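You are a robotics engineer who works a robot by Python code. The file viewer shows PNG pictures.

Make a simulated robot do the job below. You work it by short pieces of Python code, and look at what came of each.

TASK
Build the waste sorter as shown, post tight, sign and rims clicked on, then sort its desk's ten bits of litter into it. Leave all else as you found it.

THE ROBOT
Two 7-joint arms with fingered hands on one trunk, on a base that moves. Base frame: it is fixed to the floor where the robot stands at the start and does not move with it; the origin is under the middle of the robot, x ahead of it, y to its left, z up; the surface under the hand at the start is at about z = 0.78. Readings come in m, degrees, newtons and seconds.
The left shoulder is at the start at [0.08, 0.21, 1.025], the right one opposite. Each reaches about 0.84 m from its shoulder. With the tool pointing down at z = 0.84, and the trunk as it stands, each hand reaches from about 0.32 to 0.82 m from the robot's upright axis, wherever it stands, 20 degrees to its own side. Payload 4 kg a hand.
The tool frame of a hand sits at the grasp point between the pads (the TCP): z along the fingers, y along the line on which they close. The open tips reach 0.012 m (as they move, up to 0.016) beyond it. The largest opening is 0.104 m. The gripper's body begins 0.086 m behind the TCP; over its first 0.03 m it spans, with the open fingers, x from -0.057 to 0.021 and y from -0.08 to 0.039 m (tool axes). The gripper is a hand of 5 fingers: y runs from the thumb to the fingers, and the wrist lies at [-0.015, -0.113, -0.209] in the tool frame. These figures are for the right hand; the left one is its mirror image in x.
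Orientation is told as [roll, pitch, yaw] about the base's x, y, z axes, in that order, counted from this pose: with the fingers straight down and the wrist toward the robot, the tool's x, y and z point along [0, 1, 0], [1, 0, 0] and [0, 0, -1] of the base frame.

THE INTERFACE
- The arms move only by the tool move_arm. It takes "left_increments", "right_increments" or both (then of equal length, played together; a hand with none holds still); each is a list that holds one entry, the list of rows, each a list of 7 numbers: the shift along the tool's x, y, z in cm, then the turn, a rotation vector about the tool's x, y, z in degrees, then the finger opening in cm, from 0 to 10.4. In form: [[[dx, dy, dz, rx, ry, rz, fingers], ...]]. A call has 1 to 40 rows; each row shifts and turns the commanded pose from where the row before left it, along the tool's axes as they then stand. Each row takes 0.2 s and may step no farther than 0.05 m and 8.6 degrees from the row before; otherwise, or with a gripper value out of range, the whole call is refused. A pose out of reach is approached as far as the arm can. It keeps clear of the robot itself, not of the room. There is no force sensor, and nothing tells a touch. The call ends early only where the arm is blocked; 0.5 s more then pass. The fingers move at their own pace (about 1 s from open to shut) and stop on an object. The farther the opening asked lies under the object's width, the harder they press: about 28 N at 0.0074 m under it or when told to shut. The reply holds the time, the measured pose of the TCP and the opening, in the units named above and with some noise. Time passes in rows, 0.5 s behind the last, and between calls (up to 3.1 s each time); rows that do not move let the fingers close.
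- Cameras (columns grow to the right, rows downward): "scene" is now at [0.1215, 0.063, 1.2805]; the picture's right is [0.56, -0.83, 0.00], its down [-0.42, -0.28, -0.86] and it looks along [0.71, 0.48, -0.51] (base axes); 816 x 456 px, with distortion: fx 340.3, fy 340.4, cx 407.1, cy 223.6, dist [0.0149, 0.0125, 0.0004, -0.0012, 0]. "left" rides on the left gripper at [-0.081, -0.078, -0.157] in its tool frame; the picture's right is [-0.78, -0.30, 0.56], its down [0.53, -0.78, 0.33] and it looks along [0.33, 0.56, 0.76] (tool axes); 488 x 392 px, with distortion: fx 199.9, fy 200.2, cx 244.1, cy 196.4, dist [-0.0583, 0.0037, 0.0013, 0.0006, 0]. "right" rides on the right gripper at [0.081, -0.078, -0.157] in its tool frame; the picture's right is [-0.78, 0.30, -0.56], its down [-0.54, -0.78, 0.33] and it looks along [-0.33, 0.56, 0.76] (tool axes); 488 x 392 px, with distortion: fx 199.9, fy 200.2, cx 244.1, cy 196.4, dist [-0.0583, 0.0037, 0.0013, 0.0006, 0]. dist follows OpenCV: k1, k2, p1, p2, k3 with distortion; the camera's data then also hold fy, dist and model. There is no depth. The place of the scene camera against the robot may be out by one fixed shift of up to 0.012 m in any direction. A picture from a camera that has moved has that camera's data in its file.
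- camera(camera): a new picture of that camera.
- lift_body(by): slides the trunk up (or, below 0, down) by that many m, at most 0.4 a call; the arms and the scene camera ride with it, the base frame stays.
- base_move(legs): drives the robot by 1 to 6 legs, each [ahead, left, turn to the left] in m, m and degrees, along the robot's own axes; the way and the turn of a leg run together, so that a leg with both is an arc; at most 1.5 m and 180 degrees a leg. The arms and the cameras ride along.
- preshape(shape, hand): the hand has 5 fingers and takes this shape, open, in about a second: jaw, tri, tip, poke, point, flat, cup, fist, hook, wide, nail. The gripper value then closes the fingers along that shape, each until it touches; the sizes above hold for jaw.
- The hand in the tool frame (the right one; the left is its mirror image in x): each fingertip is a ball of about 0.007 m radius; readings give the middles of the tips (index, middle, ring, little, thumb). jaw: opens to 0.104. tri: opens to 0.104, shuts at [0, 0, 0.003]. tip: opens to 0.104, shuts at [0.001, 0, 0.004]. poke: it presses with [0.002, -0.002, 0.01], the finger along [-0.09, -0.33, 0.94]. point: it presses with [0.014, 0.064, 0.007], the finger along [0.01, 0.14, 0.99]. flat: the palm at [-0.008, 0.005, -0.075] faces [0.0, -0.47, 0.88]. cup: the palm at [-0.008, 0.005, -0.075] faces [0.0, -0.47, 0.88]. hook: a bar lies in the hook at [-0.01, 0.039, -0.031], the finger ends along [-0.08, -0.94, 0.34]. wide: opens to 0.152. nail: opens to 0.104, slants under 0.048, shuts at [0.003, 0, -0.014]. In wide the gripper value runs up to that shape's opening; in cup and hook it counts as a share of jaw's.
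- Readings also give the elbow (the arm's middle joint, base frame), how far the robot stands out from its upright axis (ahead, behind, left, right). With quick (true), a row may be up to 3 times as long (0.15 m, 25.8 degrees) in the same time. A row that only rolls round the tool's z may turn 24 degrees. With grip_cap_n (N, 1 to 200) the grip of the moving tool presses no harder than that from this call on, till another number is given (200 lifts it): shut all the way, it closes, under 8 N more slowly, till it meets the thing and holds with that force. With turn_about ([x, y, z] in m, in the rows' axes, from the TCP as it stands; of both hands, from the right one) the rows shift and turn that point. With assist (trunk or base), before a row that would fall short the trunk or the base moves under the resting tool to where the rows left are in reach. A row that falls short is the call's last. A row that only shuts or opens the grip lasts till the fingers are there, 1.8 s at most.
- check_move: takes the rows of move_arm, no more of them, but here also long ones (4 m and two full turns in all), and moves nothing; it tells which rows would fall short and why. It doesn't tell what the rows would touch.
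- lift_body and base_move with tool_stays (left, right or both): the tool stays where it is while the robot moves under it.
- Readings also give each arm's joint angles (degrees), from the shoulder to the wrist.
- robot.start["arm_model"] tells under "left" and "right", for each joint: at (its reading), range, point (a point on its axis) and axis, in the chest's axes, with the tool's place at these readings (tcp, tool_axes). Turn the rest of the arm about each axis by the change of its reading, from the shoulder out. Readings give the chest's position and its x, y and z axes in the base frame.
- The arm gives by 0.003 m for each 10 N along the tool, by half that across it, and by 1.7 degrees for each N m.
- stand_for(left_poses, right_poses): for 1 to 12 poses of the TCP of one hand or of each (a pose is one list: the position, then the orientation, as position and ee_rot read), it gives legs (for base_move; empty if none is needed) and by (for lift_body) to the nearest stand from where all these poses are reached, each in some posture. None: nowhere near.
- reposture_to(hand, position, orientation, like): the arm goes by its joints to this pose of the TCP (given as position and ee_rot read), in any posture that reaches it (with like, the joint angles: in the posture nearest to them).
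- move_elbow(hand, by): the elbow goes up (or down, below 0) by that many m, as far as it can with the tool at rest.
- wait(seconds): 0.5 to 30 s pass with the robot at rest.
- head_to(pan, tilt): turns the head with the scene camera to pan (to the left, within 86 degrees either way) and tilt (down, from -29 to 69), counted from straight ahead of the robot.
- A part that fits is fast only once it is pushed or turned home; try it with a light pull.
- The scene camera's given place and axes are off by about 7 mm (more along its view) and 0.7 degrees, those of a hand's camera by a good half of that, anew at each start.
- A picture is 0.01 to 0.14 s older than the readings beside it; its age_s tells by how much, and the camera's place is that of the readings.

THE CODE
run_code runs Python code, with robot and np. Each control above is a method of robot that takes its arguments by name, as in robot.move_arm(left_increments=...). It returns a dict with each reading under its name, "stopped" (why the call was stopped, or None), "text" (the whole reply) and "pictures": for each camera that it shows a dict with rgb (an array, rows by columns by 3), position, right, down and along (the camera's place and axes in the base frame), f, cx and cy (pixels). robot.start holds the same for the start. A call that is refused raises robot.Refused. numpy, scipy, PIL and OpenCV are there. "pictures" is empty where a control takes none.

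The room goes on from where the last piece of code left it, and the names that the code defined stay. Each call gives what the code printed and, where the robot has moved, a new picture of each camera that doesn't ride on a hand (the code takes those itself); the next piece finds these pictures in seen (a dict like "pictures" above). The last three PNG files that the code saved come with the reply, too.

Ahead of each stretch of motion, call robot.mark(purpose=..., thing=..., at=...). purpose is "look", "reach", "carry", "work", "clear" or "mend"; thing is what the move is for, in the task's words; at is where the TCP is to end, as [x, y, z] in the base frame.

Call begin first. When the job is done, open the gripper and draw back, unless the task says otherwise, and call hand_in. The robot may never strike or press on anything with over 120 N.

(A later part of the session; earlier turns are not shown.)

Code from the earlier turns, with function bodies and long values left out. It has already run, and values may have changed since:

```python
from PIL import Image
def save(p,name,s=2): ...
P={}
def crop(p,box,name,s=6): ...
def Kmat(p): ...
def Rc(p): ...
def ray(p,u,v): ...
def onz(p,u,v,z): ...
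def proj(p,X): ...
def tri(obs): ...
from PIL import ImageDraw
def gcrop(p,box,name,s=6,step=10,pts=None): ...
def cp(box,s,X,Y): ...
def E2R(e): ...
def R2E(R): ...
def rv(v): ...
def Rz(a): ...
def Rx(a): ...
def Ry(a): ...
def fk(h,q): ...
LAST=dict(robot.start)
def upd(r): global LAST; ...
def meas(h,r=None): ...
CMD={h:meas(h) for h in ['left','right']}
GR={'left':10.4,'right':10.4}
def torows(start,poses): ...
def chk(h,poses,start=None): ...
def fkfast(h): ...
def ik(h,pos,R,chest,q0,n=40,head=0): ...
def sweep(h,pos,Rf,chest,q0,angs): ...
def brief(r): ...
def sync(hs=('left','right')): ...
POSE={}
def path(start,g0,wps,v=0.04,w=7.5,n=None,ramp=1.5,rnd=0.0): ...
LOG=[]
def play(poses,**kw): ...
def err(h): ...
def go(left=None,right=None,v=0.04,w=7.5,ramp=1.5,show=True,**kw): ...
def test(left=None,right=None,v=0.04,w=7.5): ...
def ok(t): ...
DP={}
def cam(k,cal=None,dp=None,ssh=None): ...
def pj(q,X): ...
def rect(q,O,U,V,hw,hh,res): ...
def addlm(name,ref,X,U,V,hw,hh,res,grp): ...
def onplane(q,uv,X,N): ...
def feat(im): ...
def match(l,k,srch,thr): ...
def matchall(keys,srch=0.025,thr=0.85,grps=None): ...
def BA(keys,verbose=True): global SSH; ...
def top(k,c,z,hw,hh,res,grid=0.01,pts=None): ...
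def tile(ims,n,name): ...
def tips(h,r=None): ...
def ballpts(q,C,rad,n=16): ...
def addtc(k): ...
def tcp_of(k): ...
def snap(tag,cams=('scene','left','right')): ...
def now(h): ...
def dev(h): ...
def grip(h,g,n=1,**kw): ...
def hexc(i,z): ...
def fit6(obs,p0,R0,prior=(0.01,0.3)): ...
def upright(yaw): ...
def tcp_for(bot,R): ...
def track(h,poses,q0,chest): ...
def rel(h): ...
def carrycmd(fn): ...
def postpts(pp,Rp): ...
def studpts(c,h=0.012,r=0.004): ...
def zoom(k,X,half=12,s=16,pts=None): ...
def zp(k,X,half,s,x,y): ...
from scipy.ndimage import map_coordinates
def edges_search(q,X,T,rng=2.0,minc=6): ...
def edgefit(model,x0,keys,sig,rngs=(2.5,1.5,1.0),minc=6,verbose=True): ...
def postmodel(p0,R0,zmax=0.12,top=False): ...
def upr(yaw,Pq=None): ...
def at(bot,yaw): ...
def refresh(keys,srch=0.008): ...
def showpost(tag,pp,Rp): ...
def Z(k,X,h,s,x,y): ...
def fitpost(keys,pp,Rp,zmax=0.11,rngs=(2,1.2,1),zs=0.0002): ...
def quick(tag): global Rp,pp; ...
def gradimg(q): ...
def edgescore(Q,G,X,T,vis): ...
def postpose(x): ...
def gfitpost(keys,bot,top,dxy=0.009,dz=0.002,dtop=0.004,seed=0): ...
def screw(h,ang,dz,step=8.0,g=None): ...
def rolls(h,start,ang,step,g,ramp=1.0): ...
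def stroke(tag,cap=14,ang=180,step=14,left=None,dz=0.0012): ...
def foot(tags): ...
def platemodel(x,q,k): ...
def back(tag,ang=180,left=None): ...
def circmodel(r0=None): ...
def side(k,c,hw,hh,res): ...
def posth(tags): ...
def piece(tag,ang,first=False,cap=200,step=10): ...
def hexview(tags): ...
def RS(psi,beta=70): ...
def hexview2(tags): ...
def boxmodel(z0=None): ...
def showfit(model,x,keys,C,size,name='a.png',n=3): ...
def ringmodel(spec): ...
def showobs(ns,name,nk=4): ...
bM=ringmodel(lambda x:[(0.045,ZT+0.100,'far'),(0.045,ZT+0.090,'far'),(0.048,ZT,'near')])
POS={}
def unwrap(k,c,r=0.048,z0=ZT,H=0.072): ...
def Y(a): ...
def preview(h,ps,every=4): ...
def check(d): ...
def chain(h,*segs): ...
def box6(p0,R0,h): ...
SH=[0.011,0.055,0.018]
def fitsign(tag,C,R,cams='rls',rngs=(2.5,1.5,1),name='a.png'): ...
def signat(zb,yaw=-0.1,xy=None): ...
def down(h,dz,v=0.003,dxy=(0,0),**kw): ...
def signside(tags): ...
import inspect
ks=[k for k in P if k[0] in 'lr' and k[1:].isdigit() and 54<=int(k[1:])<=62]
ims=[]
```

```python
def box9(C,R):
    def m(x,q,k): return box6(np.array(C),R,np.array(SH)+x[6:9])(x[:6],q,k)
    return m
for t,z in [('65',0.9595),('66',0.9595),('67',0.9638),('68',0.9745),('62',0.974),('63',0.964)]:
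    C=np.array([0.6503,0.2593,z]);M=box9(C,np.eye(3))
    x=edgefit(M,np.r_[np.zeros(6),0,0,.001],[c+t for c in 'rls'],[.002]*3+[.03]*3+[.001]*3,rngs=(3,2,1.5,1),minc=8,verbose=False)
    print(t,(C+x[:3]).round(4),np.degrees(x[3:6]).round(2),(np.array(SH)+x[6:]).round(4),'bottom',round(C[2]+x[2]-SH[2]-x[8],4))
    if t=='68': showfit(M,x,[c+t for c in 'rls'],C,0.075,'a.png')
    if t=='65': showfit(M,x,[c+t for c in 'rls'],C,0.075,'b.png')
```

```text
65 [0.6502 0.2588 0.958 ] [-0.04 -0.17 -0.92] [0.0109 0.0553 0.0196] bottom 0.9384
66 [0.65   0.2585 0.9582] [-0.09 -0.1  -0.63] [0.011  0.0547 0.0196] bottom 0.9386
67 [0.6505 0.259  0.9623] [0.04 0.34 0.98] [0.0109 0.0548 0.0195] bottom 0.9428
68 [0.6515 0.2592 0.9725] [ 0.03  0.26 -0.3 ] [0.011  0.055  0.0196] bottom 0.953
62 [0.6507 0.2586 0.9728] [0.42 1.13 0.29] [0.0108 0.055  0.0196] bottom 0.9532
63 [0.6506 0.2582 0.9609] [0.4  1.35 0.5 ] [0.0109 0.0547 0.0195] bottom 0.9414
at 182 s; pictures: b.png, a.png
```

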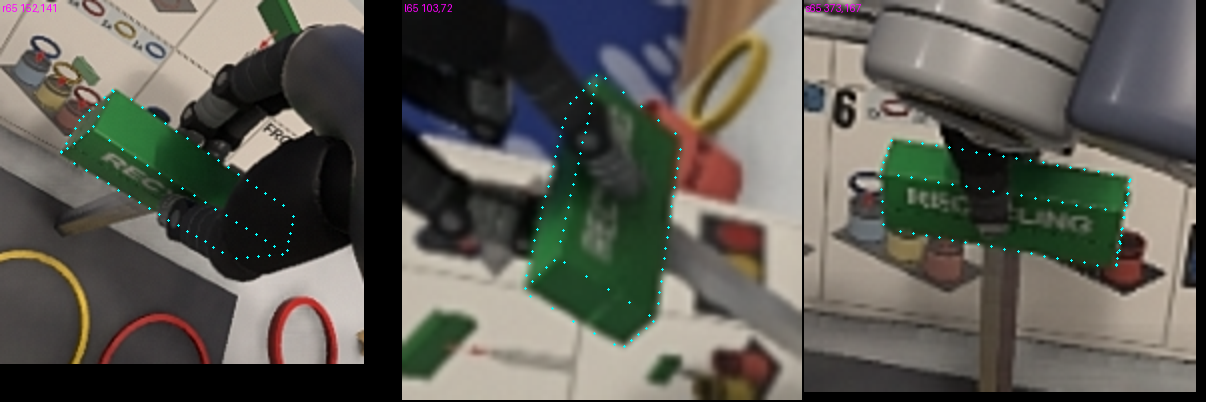

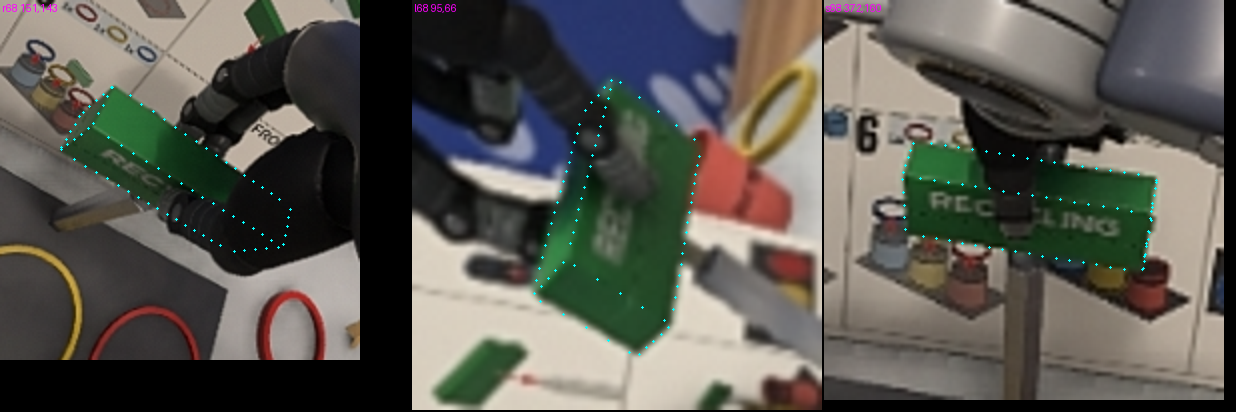

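```python
SH=[0.011,0.055,0.0197]
ims=[]
for t in ['62','63','64','65','66','67','68']:
    im=Image.fromarray(P['r'+t]['rgb']).crop((160,160,280,260)).resize((480,400),Image.BICUBIC);d=ImageDraw.Draw(im);d.text((4,4),t,fill=(255,0,255))
    for a in range(0,480,40): d.line([(a,0),(a,400)],fill=(255,0,255),width=1) if a in (80,) else None
    d.line([(0,160),(480,160)],fill=(255,0,255))
    ims.append(np.array(im))
    print(t,POSE['r'+t]['t'],tcp_of('r'+t)[0],POSE['r'+t]['right_position'],POSE['r'+t]['right_opening'],POSE['r'+t]['chest position'][2])
tile(ims[1:],3,'a.png')
for r in LOG[-7:]: print(r['t'],r['right_position'],{k:r[k] for k in r if k not in robot.start})
```

```text
62 173.7 [0.6504 0.2594 0.9815] [0.6509, 0.2593, 0.9819] 0.0207 1.2066
63 175.0 [0.6506 0.2593 0.9701] [0.6512, 0.2591, 0.9691] 0.0213 1.2066
64 176.2 [0.6502 0.2604 0.9659] [0.6514, 0.2596, 0.9653] 0.02 1.2077
65 177.1 [0.6512 0.2606 0.9655] [0.6513, 0.2596, 0.9651] 0.0187 1.2077
66 178.3 [0.65   0.2597 0.968 ] [0.6492, 0.2605, 0.9676] 0.0175 1.2054
67 179.8 [0.6512 0.2597 0.9708] [0.6503, 0.2593, 0.9714] 0.0163 1.2057
68 181.5 [0.6515 0.2604 0.9829] [0.6509, 0.2584, 0.9817] 0.0165 1.2057
173.7 [0.6509, 0.2593, 0.9819] {"right joints allow a turn about the tool's z of": [90.0, -140.0]}
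175.0 [0.6512, 0.2591, 0.9691] {"right joints allow a turn about the tool's z of": [90.0, -140.0]}
176.2 [0.6514, 0.2596, 0.9653] {"right joints allow a turn about the tool's z of": [90.0, -140.0]}
177.1 [0.6513, 0.2596, 0.9651] {"right joints allow a turn about the tool's z of": [90.0, -140.0]}
178.3 [0.6492, 0.2605, 0.9676] {"right joints allow a turn about the tool's z of": [90.0, -140.0]}
179.8 [0.6503, 0.2593, 0.9714] {"right joints allow a turn about the tool's z of": [90.0, -140.0]}
181.5 [0.6509, 0.2584, 0.9817] {"right joints allow a turn about the tool's z of": [90.0, -140.0]}
at 182 s; pictures: a.png
```

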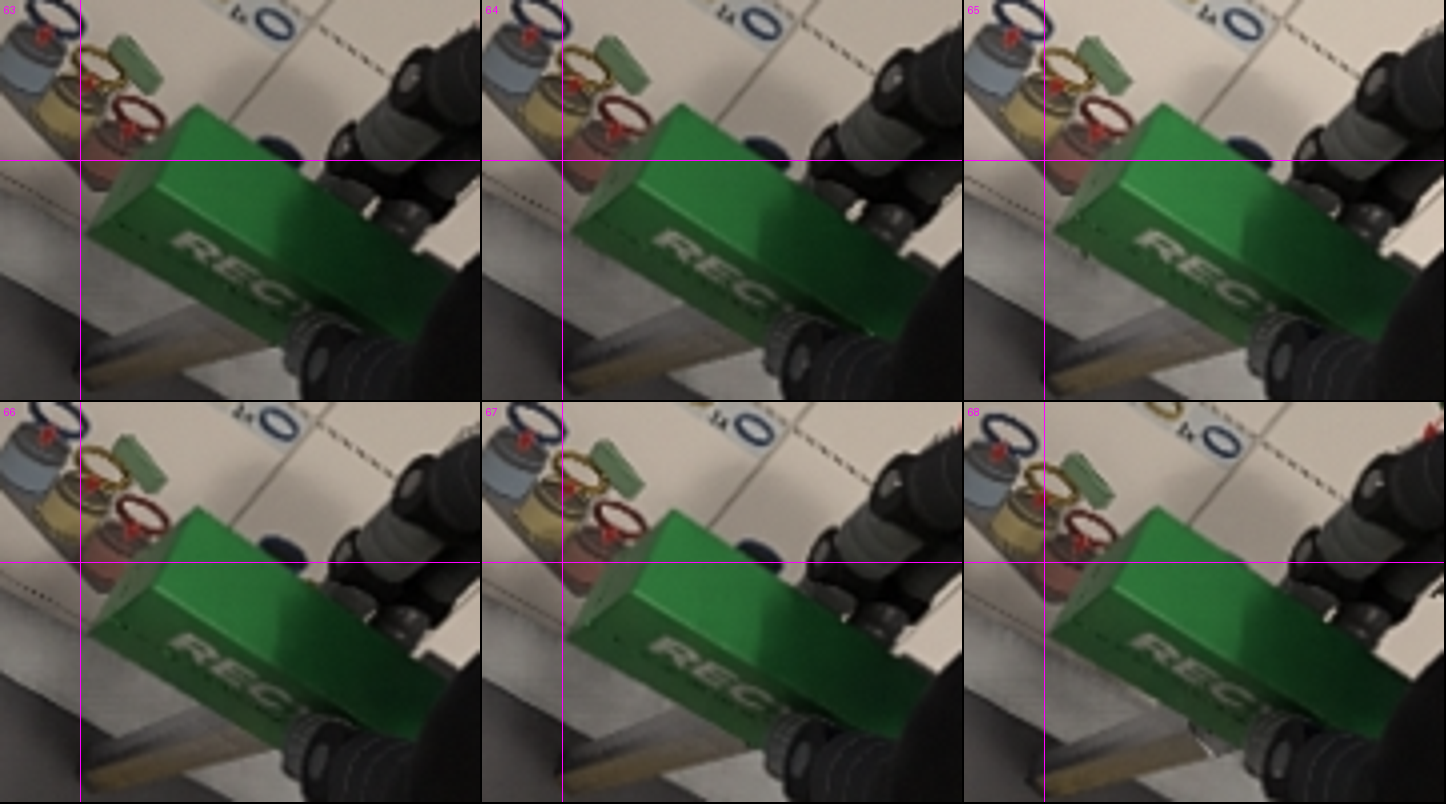

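```python
robot.mark(purpose='mend',thing='sign',at=[0.6495,0.2605,0.967])
p=CMD['right'][0];R=CMD['right'][1]
r=play({'right':[(p+[-0.0011,-0.0005,0],R,0.0)]+[(p+[-0.0011,-0.0005,-d],R,0.0) for d in (0.002,0.005,0.009,0.012)]})
def sg(t,z,cams='rls'):
    C=np.array([0.6503,0.2590,z]);M=box6(C,np.eye(3),SH)
    x=edgefit(M,np.zeros(6),[c+t for c in cams],[.002]*3+[.03]*3,rngs=(2.5,1.5,1),minc=8,verbose=False)
    print(t,(C+x[:3]).round(4),np.degrees(x[3:6]).round(2),'bottom',round(C[2]+x[2]-SH[2],4),'cmd',CMD['right'][0], 'chest',LAST['chest position'][2],LAST['chest axes'][0][2]);return C+x[:3]
snap('69');refresh(['l69','s69']);sg('69',0.961);print(dev('right'));signside(['66','69'])
```

```text
l69 12 [0.4 1.1 0. ] [-0.07 -0.03  0.14] | s69 18 [-0.   0.1 -0.1] [-0.  0.  0.] | 
69 [0.6502 0.2588 0.9609] [-0.31 -0.15 -0.48] bottom 0.9412 cmd [0.6494 0.2605 0.969 ] chest 1.2057 -0.0025
(array([ 0.4, -0.6,  3.3]), array([ 0.01, -0.01,  0.1 ]))
at 183 s; pictures: scene, b.png
```

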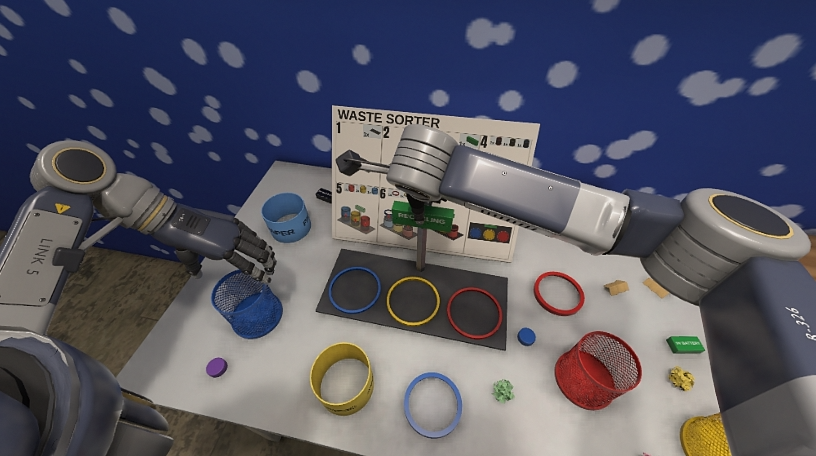

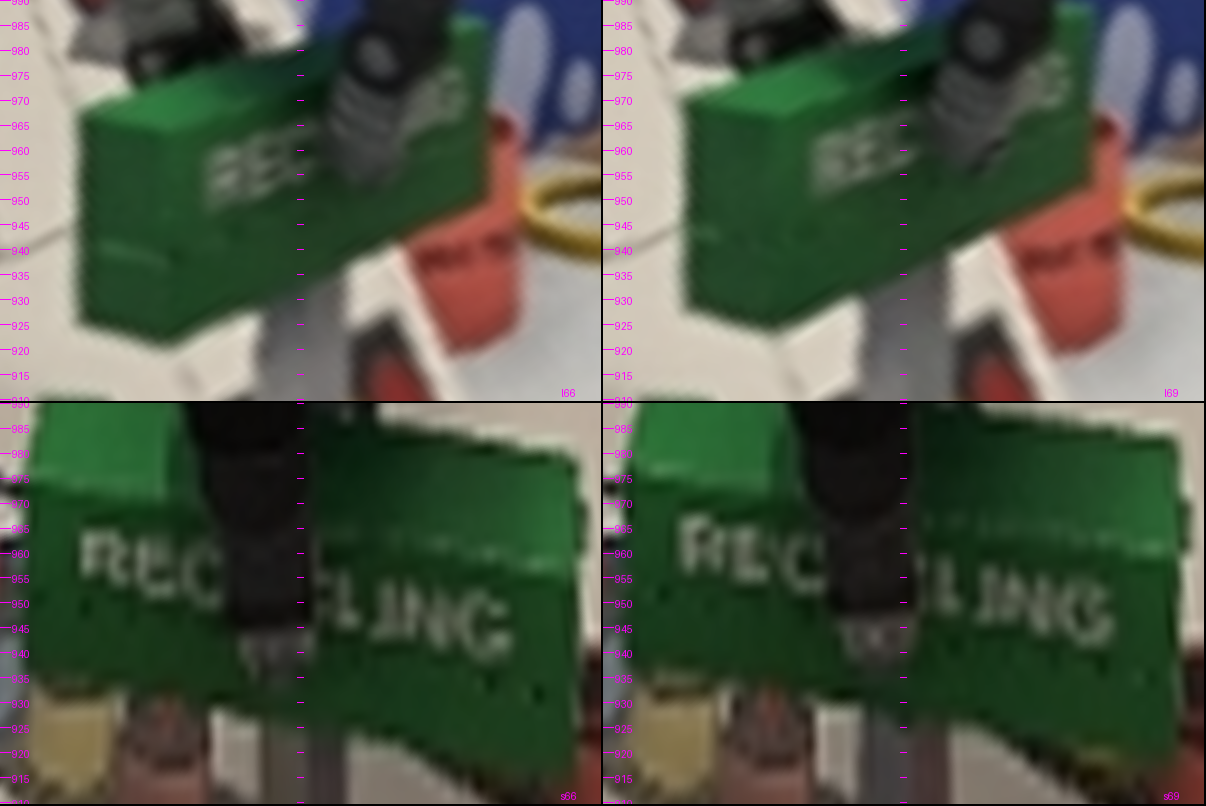

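```python
robot.mark(purpose='work',thing='sign',at=[0.6494,0.2605,0.966])
down('right',0.0035,v=0.002);snap('70');refresh(['l70','s70']);sg('70',0.9585)
down('right',0.013,v=0.004);snap('71');refresh(['l71','s71']);sg('71',0.958)
signside(['69','70','71'])
```

```text
t 183.7 None tcp [0.6489 0.2595 0.9668] dev (array([-0.5, -1. ,  1.3]), array([ 0.02, -0.13,  0.18])) open 0.0171 [[0.0093, 0.0146, 0.0041], [-0.0078, 0.0151, 0.0029], [0.0008, -0.015, 0.002]]
l70 11 [0.5 1.1 0.1] [-0.07 -0.03  0.13] | s70 18 [-0.   0.  -0.1] [-0.  0.  0.] | 
70 [0.6485 0.2589 0.9592] [-0.04 -0.62  0.32] bottom 0.9395 cmd [0.6494 0.2605 0.9655] chest 1.2057 -0.0023
t 184.8 None tcp [0.6516 0.2611 0.9662] dev (array([ 2.2,  0.6, 13.7]), array([ 0.47, -0.75,  0.23])) open 0.0176 [[0.0081, 0.0147, 0.003], [-0.009, 0.0148, 0.0017], [0.0008, -0.015, 0.002]]
l71 11 [ 0.1  0.1 -0.4] [-0.05  0.02  0.1 ] | s71 18 [-0.  0. -0.] [-0. -0. -0.] | 
71 [0.6514 0.2595 0.9576] [ 0.22 -0.43 -0.66] bottom 0.9379 cmd [0.6494 0.2605 0.9525] chest 1.2067 0.0003
at 185 s; pictures: scene, b.png
```

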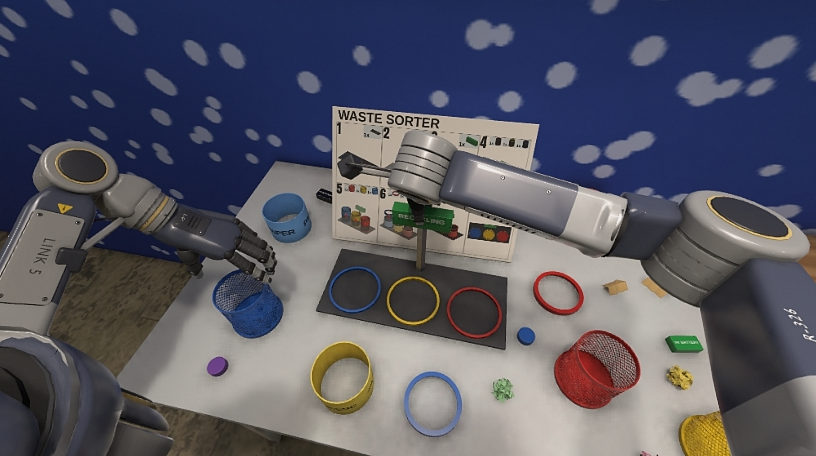

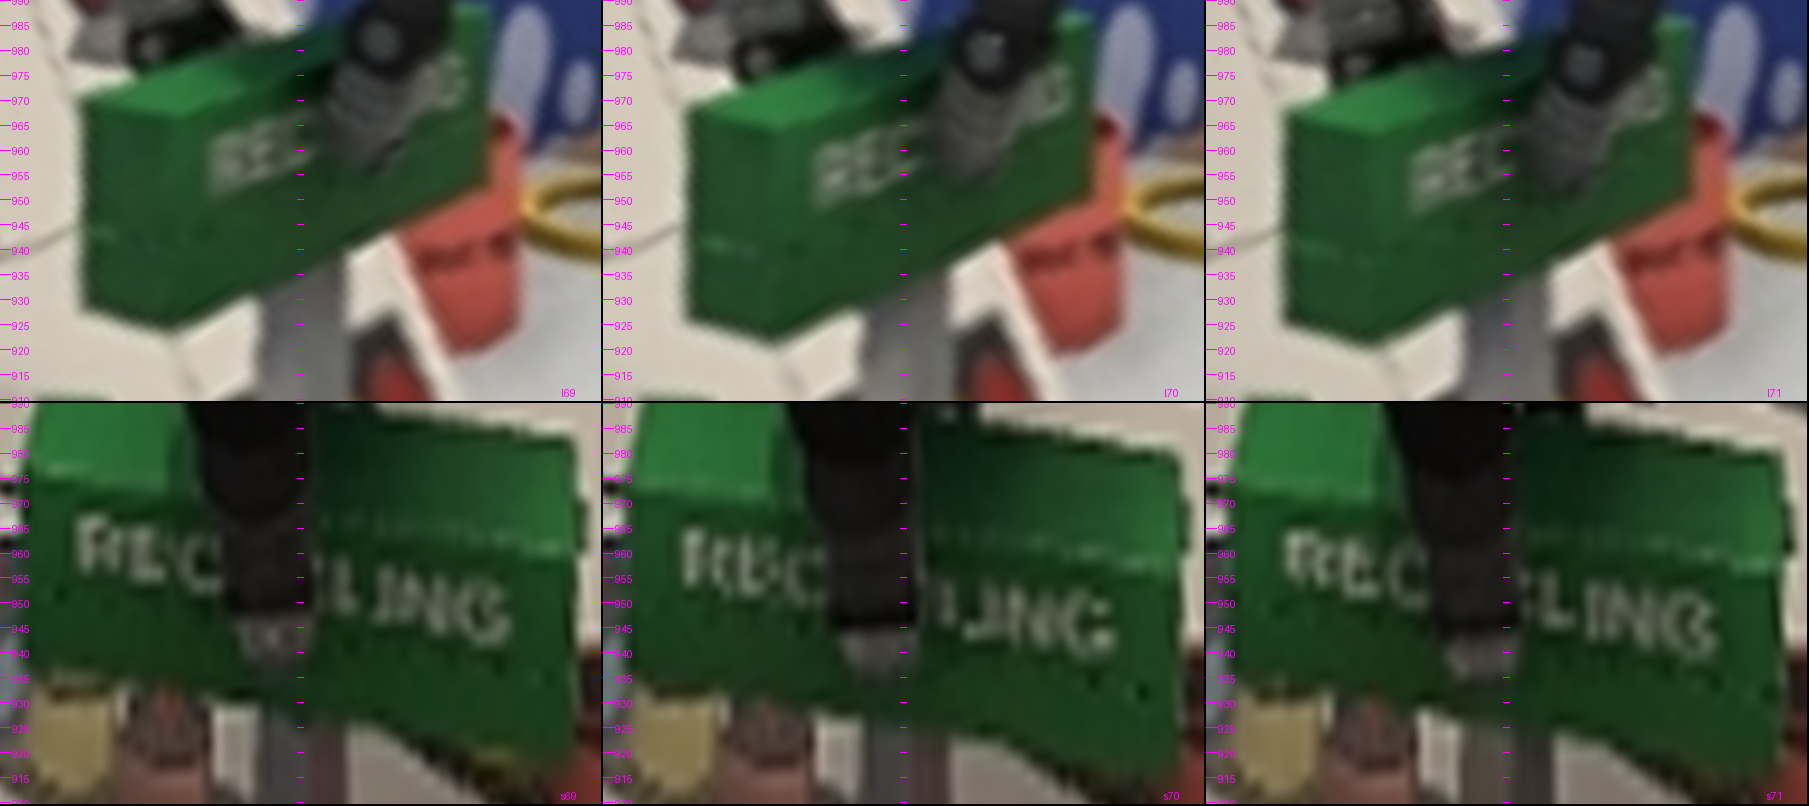

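```python
robot.mark(purpose='work',thing='sign',at=[0.6494,0.2605,0.9677])
p=CMD['right'][0];R=CMD['right'][1]
r=play({'right':[(np.array([0.6498,0.2605,z]),R,0.0) for z in (0.957,0.962,0.9655,0.9677)]})
snap('72');refresh(['l72','s72']);sg('72',0.958);print(dev('right'),r['right_fingertips'])
signside(['70','71','72'])
```

```text
l72 12 [0.2 0.8 0. ] [-0.06 -0.04  0.08] | s72 18 [-0.  0. -0.] [-0.    0.01  0.  ] | 
72 [0.651  0.2592 0.9577] [ 0.34 -0.34 -0.44] bottom 0.938 cmd [0.6498 0.2605 0.9677] chest 1.2051 -0.0027
(array([ 1.3,  0.6, -0.1]), array([0.05, 0.1 , 0.17])) [[0.0095, 0.0152, 0.0043], [-0.0087, 0.0155, 0.0037], [-0.0247, -0.0038, -0.0656], [-0.0368, -0.0062, -0.0717], [0.0008, -0.015, 0.002]]
at 186 s; pictures: scene, b.png
```

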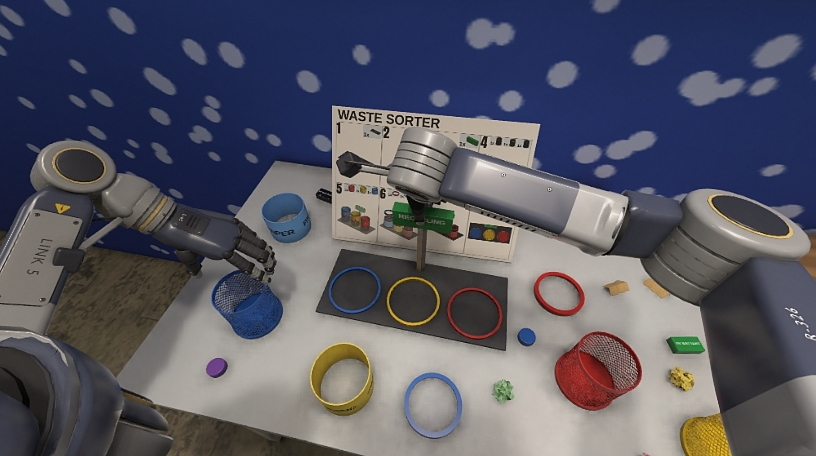

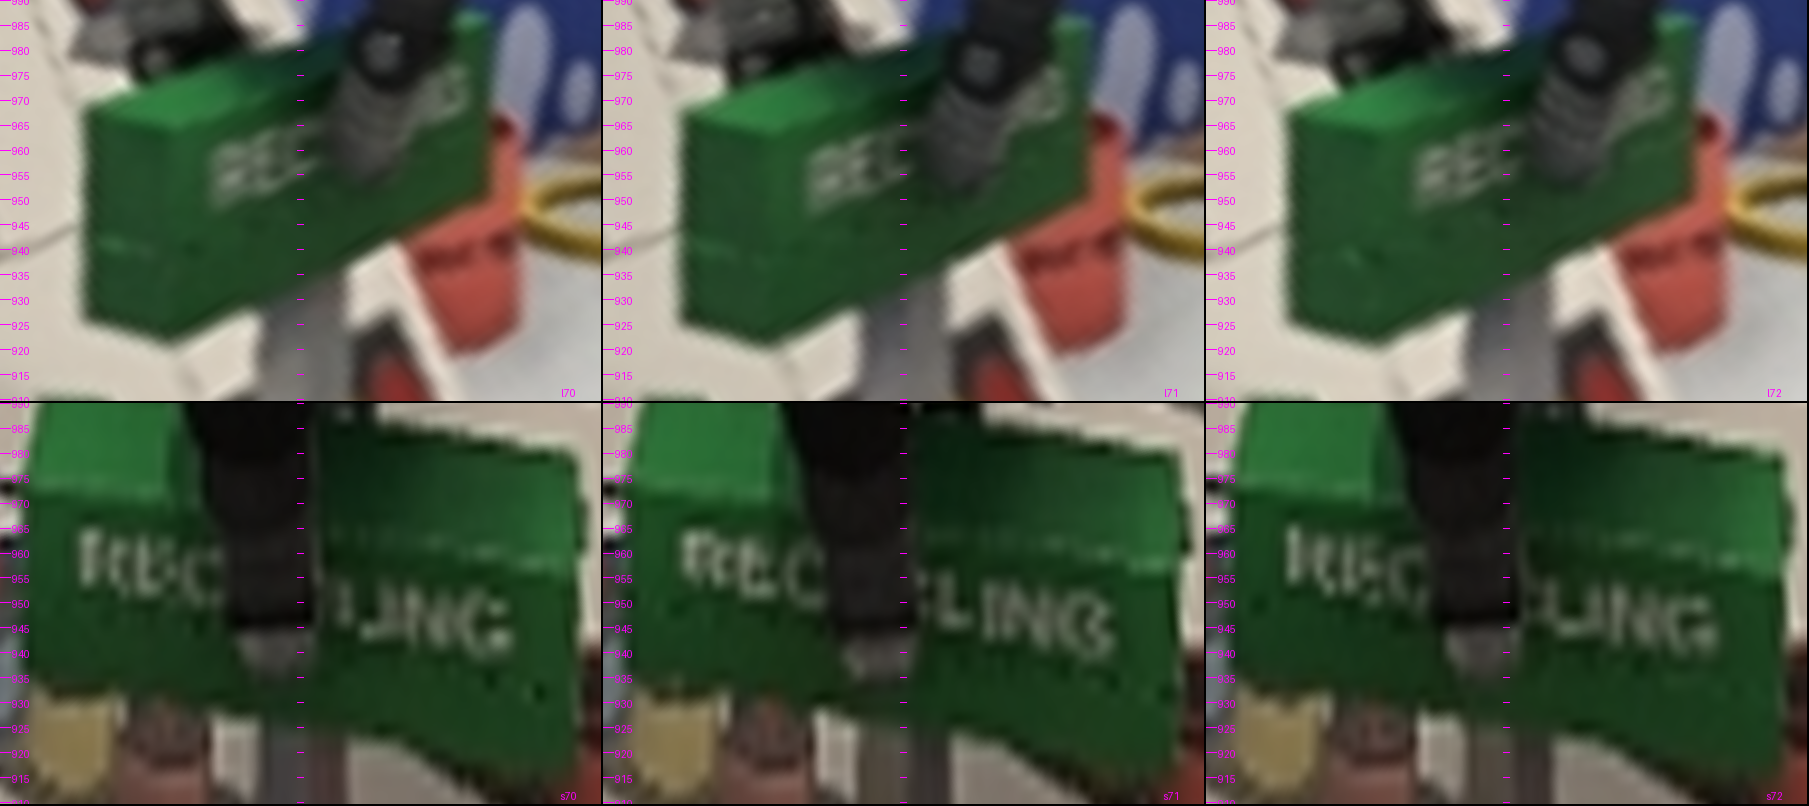

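```python
robot.mark(purpose='work',thing='sign',at=[0.6494,0.2605,0.972])
R=CMD['right'][1]
r=play({'right':[(np.array([0.6495,0.2603,z]),R,0.0) for z in (0.9665,0.9665,0.9665,0.968,0.970,0.972)]},grip_cap_n=2)
snap('73');refresh(['l73','s73']);sg('73',0.9585);print(dev('right'),r['right_fingertips'],r['right_opening'])
signside(['71','72','73'])
```

```text
l73 11 [0.3 0.7 0.2] [-0.06 -0.04  0.07] | s73 18 [-0.   0.  -0.1] [-0.    0.   -0.01] | 
73 [0.6507 0.2578 0.9579] [ 0.12 -0.26 -0.24] bottom 0.9382 cmd [0.6495 0.2603 0.972 ] chest 1.2054 -0.0029
(array([ 0.5, -2. ,  1.9]), array([ 0.  , -0.09,  0.12])) [[0.009, 0.0168, 0.0041], [-0.0095, 0.0164, 0.0037], [-0.0251, -0.0062, -0.0615], [-0.0372, -0.0078, -0.0671], [0.0018, -0.0167, 0.0022]] 0.0218
at 187 s; pictures: scene, b.png
```

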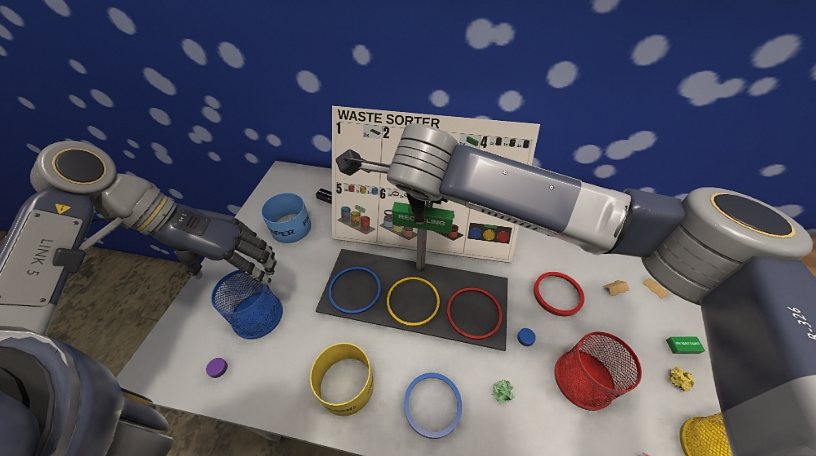

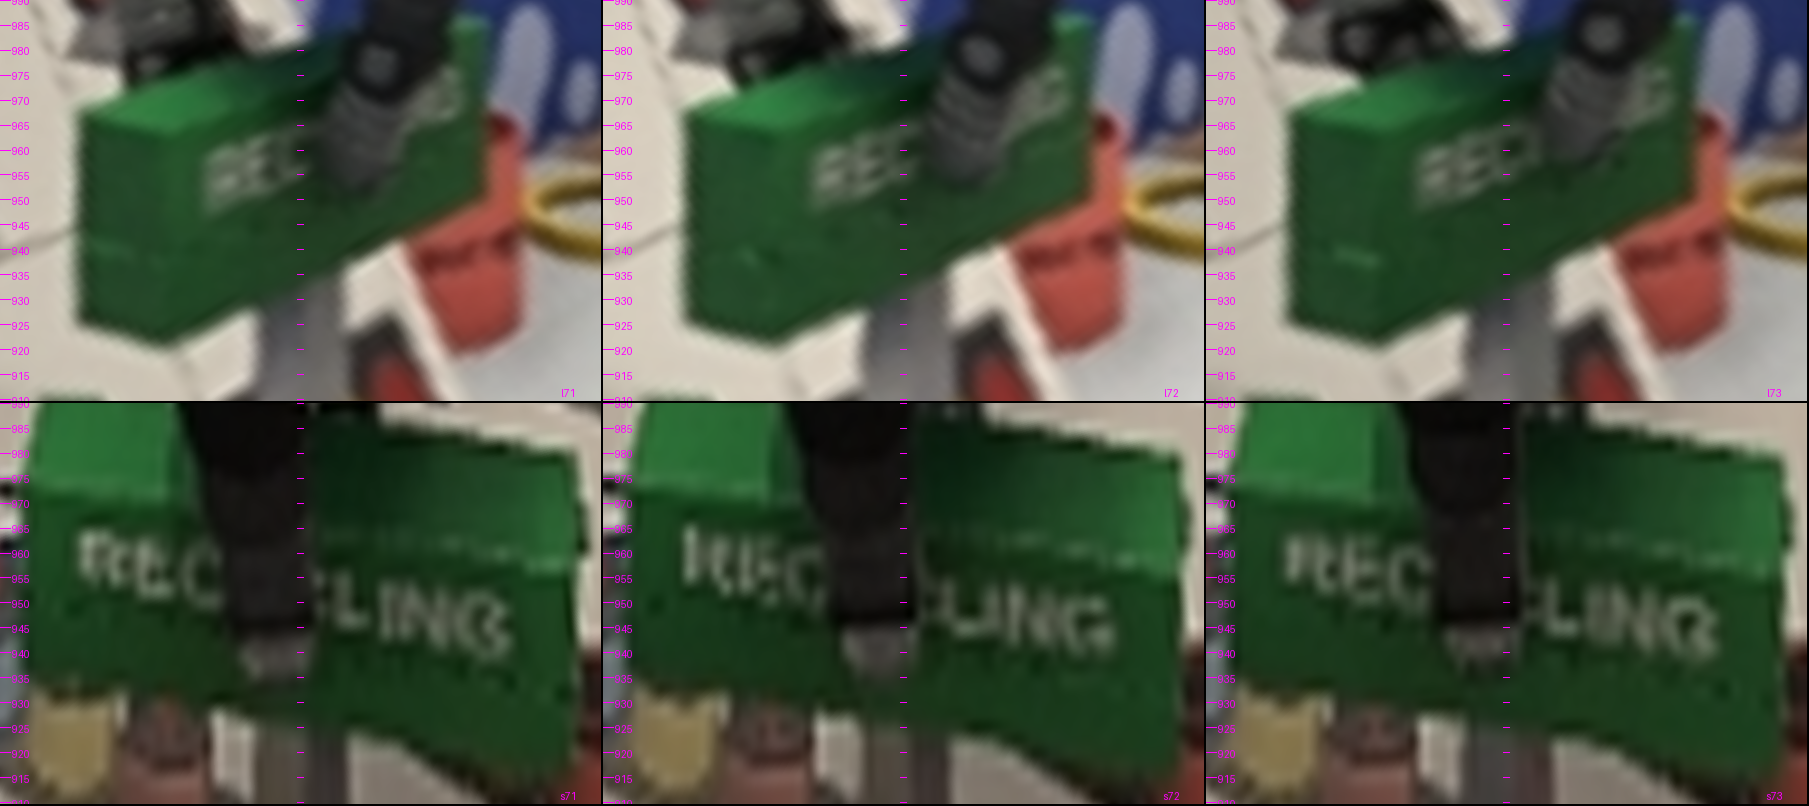

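```python
def tcpfor(h,c,z,yaw,off=-0.0015):
    R=Y(yaw);o=off if h=='right' else -off
    return np.array([c[0],c[1],z])-R@np.array([o,0,0]),R
pr,Rr=tcpfor('right',POS['rb'],0.905,55)
pl,Rl=tcpfor('left',POS['bb'],0.905,-75)
p0=CMD['right'][0]
R_=chain('right',4.5,([(p0+[0,0,0.035],None,7),(np.array([0.60,0.15,1.0]),Y(18),10.4),(pr+[0.01,0.02,0.035],Y(50),10.4),(pr,Rr,10.4)],dict(v=0.04,w=7.5)))
L_=path(CMD['left'],10.4,[(pl,Rl,10.4)],n=6)
L_=[(CMD['left'][0],CMD['left'][1],10.4)]*(len(R_)-6)+L_
print(check({'right':R_,'left':L_}));preview('right',R_)
```

```text
14 every row is in reach
True
  r [0.65  0.26  0.972] [  1.  80. -83.  81.  43. -88.  78.] 0.0 elb [ 0.5  -0.05  1.15] wr [0.54 0.25 1.18]
  r [0.617 0.187 1.003] [ 20.  81. -81. 101.  49. -85.  65.] 0.0 elb [ 0.48 -0.15  1.15] wr [0.51 0.15 1.21]
  r [0.549 0.054 0.983] [ 59.  75. -85. 122.  61. -70.  30.] 0.0 elb [ 0.34 -0.29  1.12] wr [ 0.46 -0.02  1.19]
  r [ 0.486 -0.059  0.916] [ 94.  69. -98. 119.  86. -61. -32.] 0.0 elb [ 0.17 -0.31  1.1 ] wr [ 0.43 -0.16  1.13]
  r [ 0.484 -0.064  0.905] [  95.   68. -100.  117.   87.  -61.  -36.] 0.0 elb [ 0.17 -0.3   1.1 ] wr [ 0.43 -0.17  1.11]
at 187 s; pictures: scene
```

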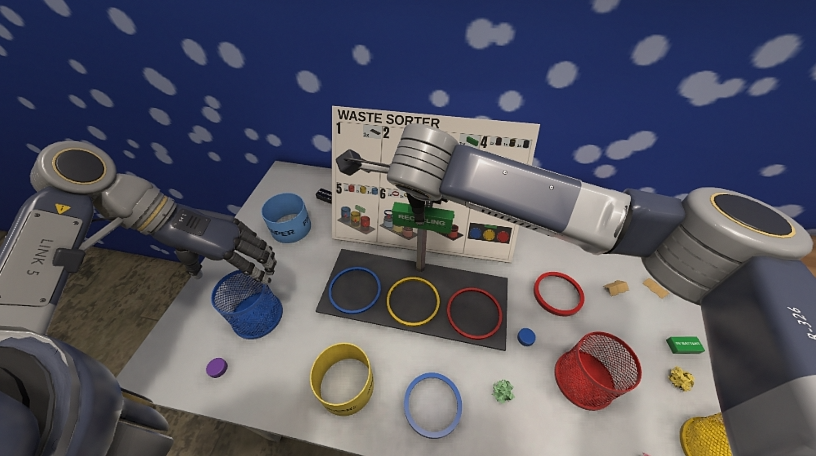

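```python
robot.mark(purpose='reach',thing='blue basket',at=list(pl))
upd(robot.preshape(shape='tri',hand='left'));GR['left']=10.4
robot.mark(purpose='clear',thing='sign',at=[0.6495,0.2603,1.007])
R_=chain('right',4.5,([(p0+[0,0,0.036],None,7),(np.array([0.60,0.15,1.005]),Y(18),10.4),(pr+[0.01,0.02,0.035],Y(50),10.4),(pr,Rr,10.4)],dict(v=0.04,w=7.5)))
print([np.round(x[0],3) for x in R_[:5]])
r=play({'right':R_[:3]})
robot.mark(purpose='reach',thing='red basket and blue basket',at=list(pr))
L_=[(CMD['left'][0],CMD['left'][1],10.4)]*(len(R_)-9)+path(CMD['left'],10.4,[(pl,Rl,10.4)],n=6)
r=play({'right':R_[3:],'left':L_});brief(r)
snap('74');refresh(['s74','l74','r74']);print(dev('left'),dev('right'))
tile([P['l74']['rgb'],P['r74']['rgb']],2,'a.png');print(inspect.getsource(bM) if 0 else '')
```

```text
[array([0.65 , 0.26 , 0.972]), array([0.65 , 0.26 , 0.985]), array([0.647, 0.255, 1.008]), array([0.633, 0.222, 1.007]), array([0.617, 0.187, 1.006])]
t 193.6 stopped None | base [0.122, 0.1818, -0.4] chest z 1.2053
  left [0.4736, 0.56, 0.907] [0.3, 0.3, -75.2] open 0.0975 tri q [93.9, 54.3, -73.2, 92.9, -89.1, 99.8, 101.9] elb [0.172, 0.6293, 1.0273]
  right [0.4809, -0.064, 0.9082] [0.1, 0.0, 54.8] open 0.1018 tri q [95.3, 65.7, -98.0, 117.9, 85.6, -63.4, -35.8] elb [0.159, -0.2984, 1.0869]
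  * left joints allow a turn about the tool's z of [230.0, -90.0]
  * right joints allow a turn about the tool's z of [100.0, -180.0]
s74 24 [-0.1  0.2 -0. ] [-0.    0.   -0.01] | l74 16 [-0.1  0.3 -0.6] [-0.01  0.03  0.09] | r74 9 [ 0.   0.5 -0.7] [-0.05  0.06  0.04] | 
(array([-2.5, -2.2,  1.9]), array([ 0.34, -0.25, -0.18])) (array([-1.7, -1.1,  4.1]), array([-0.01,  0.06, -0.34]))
at 197 s; pictures: scene, a.png
```

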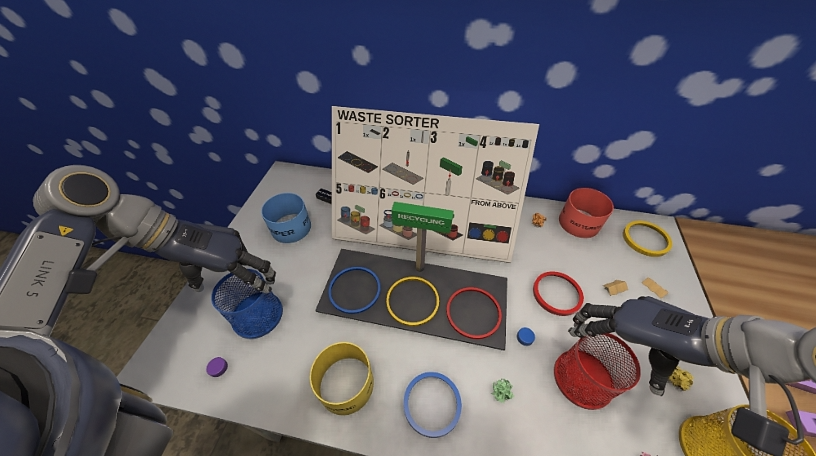

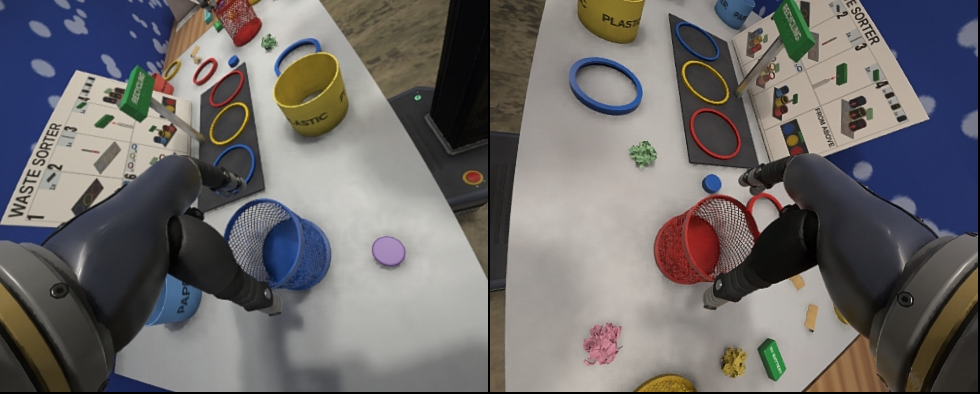

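```python
print(POS)
print(LAST['left_fingertips'],LAST['right_fingertips'])
sg('74',0.958)
```

```text
{'rb': array([ 0.485 , -0.0652]), 'yb': array([ 0.4181, -0.2481]), 'bb': array([0.4768, 0.5611]), 'ysl': array([0.3875, 0.3412]), 'bsl': array([0.7031, 0.5907]), 'rsl': array([ 0.8642, -0.1001]), 'brim': array([0.3888, 0.1894]), 'rrim': array([ 0.6494, -0.0333]), 'yrim': array([ 0.8398, -0.2451])}
[[-0.0076, 0.0568, 0.0044], [0.0089, 0.0591, 0.0041], [0.0255, -0.007, -0.0552], [0.0353, -0.0094, -0.0612], [0.0, -0.0595, 0.0024]] [[0.0093, 0.0593, 0.0041], [-0.0091, 0.0587, 0.0037], [-0.0246, -0.0075, -0.056], [-0.0369, -0.0079, -0.0619], [0.0002, -0.0604, 0.0009]]
74 [0.6498 0.2589 0.9584] [-0.14 -0.99 -0.16] bottom 0.9387 cmd [ 0.4838 -0.0643  0.905 ] chest 1.2053 -0.0014
at 197 s; pictures: none, as the robot has not moved
```

```python
stM=ringmodel(lambda x:[(0.054,0.7866+x[2],'far'),(0.054,0.7866,'near'),(0.049,0.7866+x[2],'near'),(0.049,0.7866,'far')])
SEAT={}
ims=[]
for n,c in [('b',(0.568,0.3845)),('y',(0.568,0.2595)),('r',(0.568,0.1345))]:
    x=edgefit(stM,[c[0],c[1],0.0072],['s74','l74','r74'],[.002,.002,.001]);SEAT[n]=x[:2]
for n,ks in [('bb',['s74','l74']),('rb',['s74','r74'])]:
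    x=edgefit(bM,POS[n],ks,[.002,.002]);POS[n]=x[:2]
    for k in ks:
        q=cam(k);X,T,V=bM(x,q,k);ims.append(zoom(k,np.r_[x,0.835],60,4,X[V]))
for k in ['s74','r74']:
    q=cam(k);X,T,V=stM(np.r_[SEAT['r'],0.0072],q,k);ims.append(zoom(k,np.r_[SEAT['r'],0.79],40,6,X[V]))
tile(ims,3,'a.png')
for h,k in [('left','l74'),('right','r74')]: print(h,tcp_of(k)[0],DP[k][:3],CMD[h][0])
```

```text
fit [0.571  0.386  0.0027] sd [0.0001 0.0001 0.0001] {'s74': (92, 0.25), 'l74': (67, 0.37), 'r74': (92, 0.27)}
fit [0.5679 0.2593 0.0078] sd [0.0001 0.0001 0.0001] {'s74': (71, 0.15), 'l74': (84, 0.23), 'r74': (87, 0.15)}
fit [0.5705 0.1335 0.0027] sd [0.0001 0.0001 0.0001] {'s74': (95, 0.24), 'l74': (92, 0.37), 'r74': (83, 0.39)}
fit [0.4766 0.5608] sd [0.0001 0.0001] {'s74': (65, 0.29), 'l74': (42, 0.13)}
fit [ 0.4841 -0.066 ] sd [0.0001 0.0001] {'s74': (73, 0.36), 'r74': (52, 0.31)}
left [0.4729 0.5584 0.9069] [-0.0001  0.0003 -0.0006] [0.4754 0.5607 0.905 ]
right [ 0.4821 -0.0654  0.9091] [ 0.      0.0005 -0.0007] [ 0.4838 -0.0643  0.905 ]
at 197 s; pictures: a.png
```

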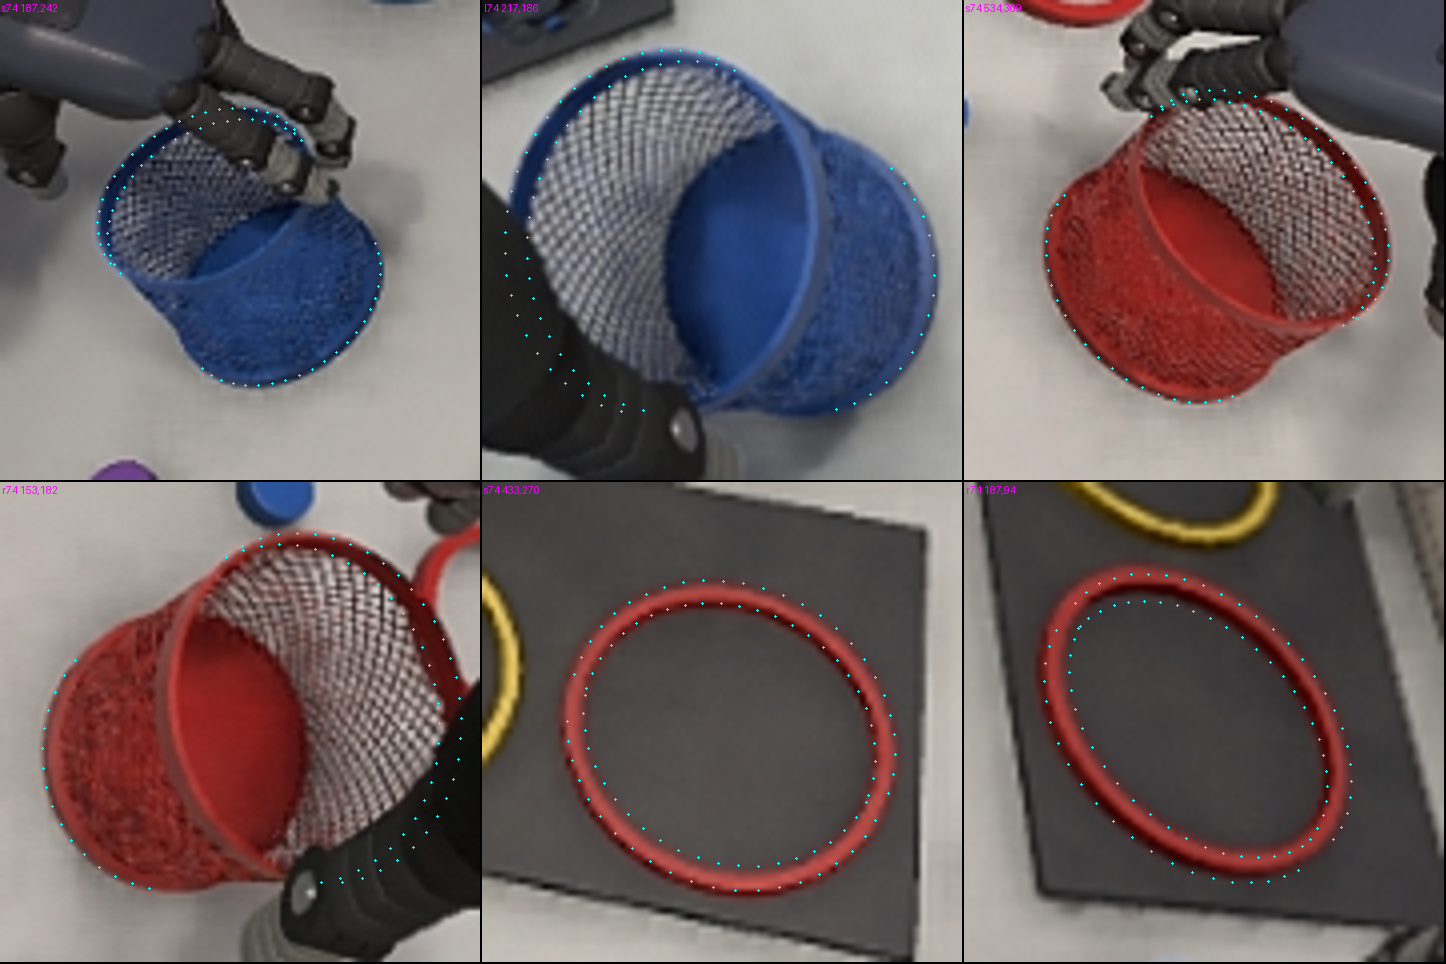

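```python
def seatcol(k,c,col,z=0.7915):
    q=cam(k);out=[]
    for a in np.linspace(0,2*np.pi,72,endpoint=False):
        rr=np.linspace(0.042,0.061,39);X=np.c_[c[0]+rr*np.cos(a),c[1]+rr*np.sin(a),np.full(39,z)];uv=pj(q,X)
        im=q['rgb'].astype(np.float32);v=np.stack([map_coordinates(im[...,i],[uv[:,1],uv[:,0]],order=1) for i in range(3)],-1)
        s={'r':v[:,0]-v[:,1],'b':v[:,2]-v[:,0],'y':(v[:,0]+v[:,1])/2-v[:,2]}[col]
        if s.max()>35 and s[0]<s.max()*.3 and s[-1]<s.max()*.3:
            w=np.clip(s-s.max()*.3,0,None);out.append([np.cos(a),np.sin(a),1,(w*rr).sum()/w.sum()])
    o=np.array(out)
    if len(o)<20: return None
    x=np.linalg.lstsq(o[:,:3],o[:,3],rcond=None)[0];return (np.array(c)+x[:2]).round(4),round(x[2],4),len(o)
for n,c in [('b',(0.568,0.3845)),('y',(0.568,0.2595)),('r',(0.568,0.1345))]:
    print(n,[seatcol(k,c,n,0.7925) for k in ['s74','l74','r74','s57']])
```

```text
b [(array([0.5683, 0.3845]), np.float64(0.0516), 72), (array([0.5685, 0.3842]), np.float64(0.0519), 42), (array([0.5681, 0.3851]), np.float64(0.0513), 42), (array([0.5684, 0.3842]), np.float64(0.0515), 42)]
y [(array([0.568 , 0.2594]), np.float64(0.0516), 72), (array([0.5678, 0.2587]), np.float64(0.0516), 54), (array([0.5679, 0.2601]), np.float64(0.0515), 59), (array([0.5681, 0.2595]), np.float64(0.0514), 35)]
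r [(array([0.5678, 0.1342]), np.float64(0.0516), 72), (array([0.5676, 0.1331]), np.float64(0.0513), 27), (array([0.5679, 0.1349]), np.float64(0.0516), 72), (array([0.568 , 0.1338]), np.float64(0.0514), 38)]
at 197 s; pictures: none, as the robot has not moved
```

```python
SEAT={'b':np.array([0.5683,0.3845]),'y':np.array([0.568,0.2594]),'r':np.array([0.5678,0.1342])}
pl=CMD['left'][0]+[0.0036,0.0021,-0.026];pr=CMD['right'][0]+[0.002,-0.0011,-0.0275]
robot.mark(purpose='reach',thing='red basket and blue basket',at=list(pr))
L_=chain('left',([(pl,None)],dict(v=0.012)),0.0);R_=chain('right',([(pr,None)],dict(v=0.012)),0.0)
print(len(L_),len(R_))
r=play({'left':L_,'right':R_},grip_cap_n=10);brief(r);print(r['left_fingertips'],r['right_fingertips'])
snap('75');refresh(['s75','l75','r75']);print(dev('left'),dev('right'))
for n,ks in [('bb',['s75','l75']),('rb',['s75','r75'])]: edgefit(bM,POS[n],ks,[.002,.002])
tile([P['l75']['rgb'],P['r75']['rgb']],2,'a.png')
```

```text
5 5
t 199.8 stopped None | base [0.122, 0.1818, -0.4] chest z 1.2056
  left [0.4764, 0.5589, 0.8787] [0.3, 0.2, -75.2] open 0.0897 tri q [94.2, 52.0, -75.6, 90.2, -91.7, 97.6, 98.4] elb [0.1756, 0.623, 1.0177]
  right [0.4861, -0.0655, 0.8795] [0.0, 0.1, 54.8] open 0.084 tri q [95.5, 63.3, -102.5, 114.9, 82.6, -60.3, -38.5] elb [0.1573, -0.2957, 1.0754]
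  * left joints allow a turn about the tool's z of [250.0, -90.0]
  * right joints allow a turn about the tool's z of [160.0, -180.0]
[[-0.0093, 0.0508, 0.0053], [0.0089, 0.0481, 0.0047], [0.0249, -0.007, -0.0635], [0.0357, -0.0076, -0.0678], [-0.0009, -0.0509, 0.0026]] [[0.009, 0.0491, 0.0042], [-0.0094, 0.0488, 0.0041], [-0.0251, -0.0062, -0.0633], [-0.0361, -0.0065, -0.0674], [0.0003, -0.0495, 0.0029]]
s75 24 [-0.1  0.1 -0. ] [-0.    0.   -0.01] | l75 10 [-0.2  0.5  0.1] [-0.01 -0.01  0.04] | r75 8 [-0.4  0.2  0. ] [-0.01 -0.01  0.08] | 
(array([-2.2, -3.6, -0.3]), array([ 0.24, -0.32, -0.12])) (array([ 0.7, -0.1,  2. ]), array([-0.03,  0.06, -0.44]))
fit [0.4763 0.561 ] sd [0.0001 0.0001] {'s75': (60, 0.49), 'l75': (43, 0.36)}
fit [ 0.484  -0.0647] sd [0.0001 0.0001] {'s75': (60, 0.26), 'r75': (41, 0.14)}
at 200 s; pictures: scene, a.png
```

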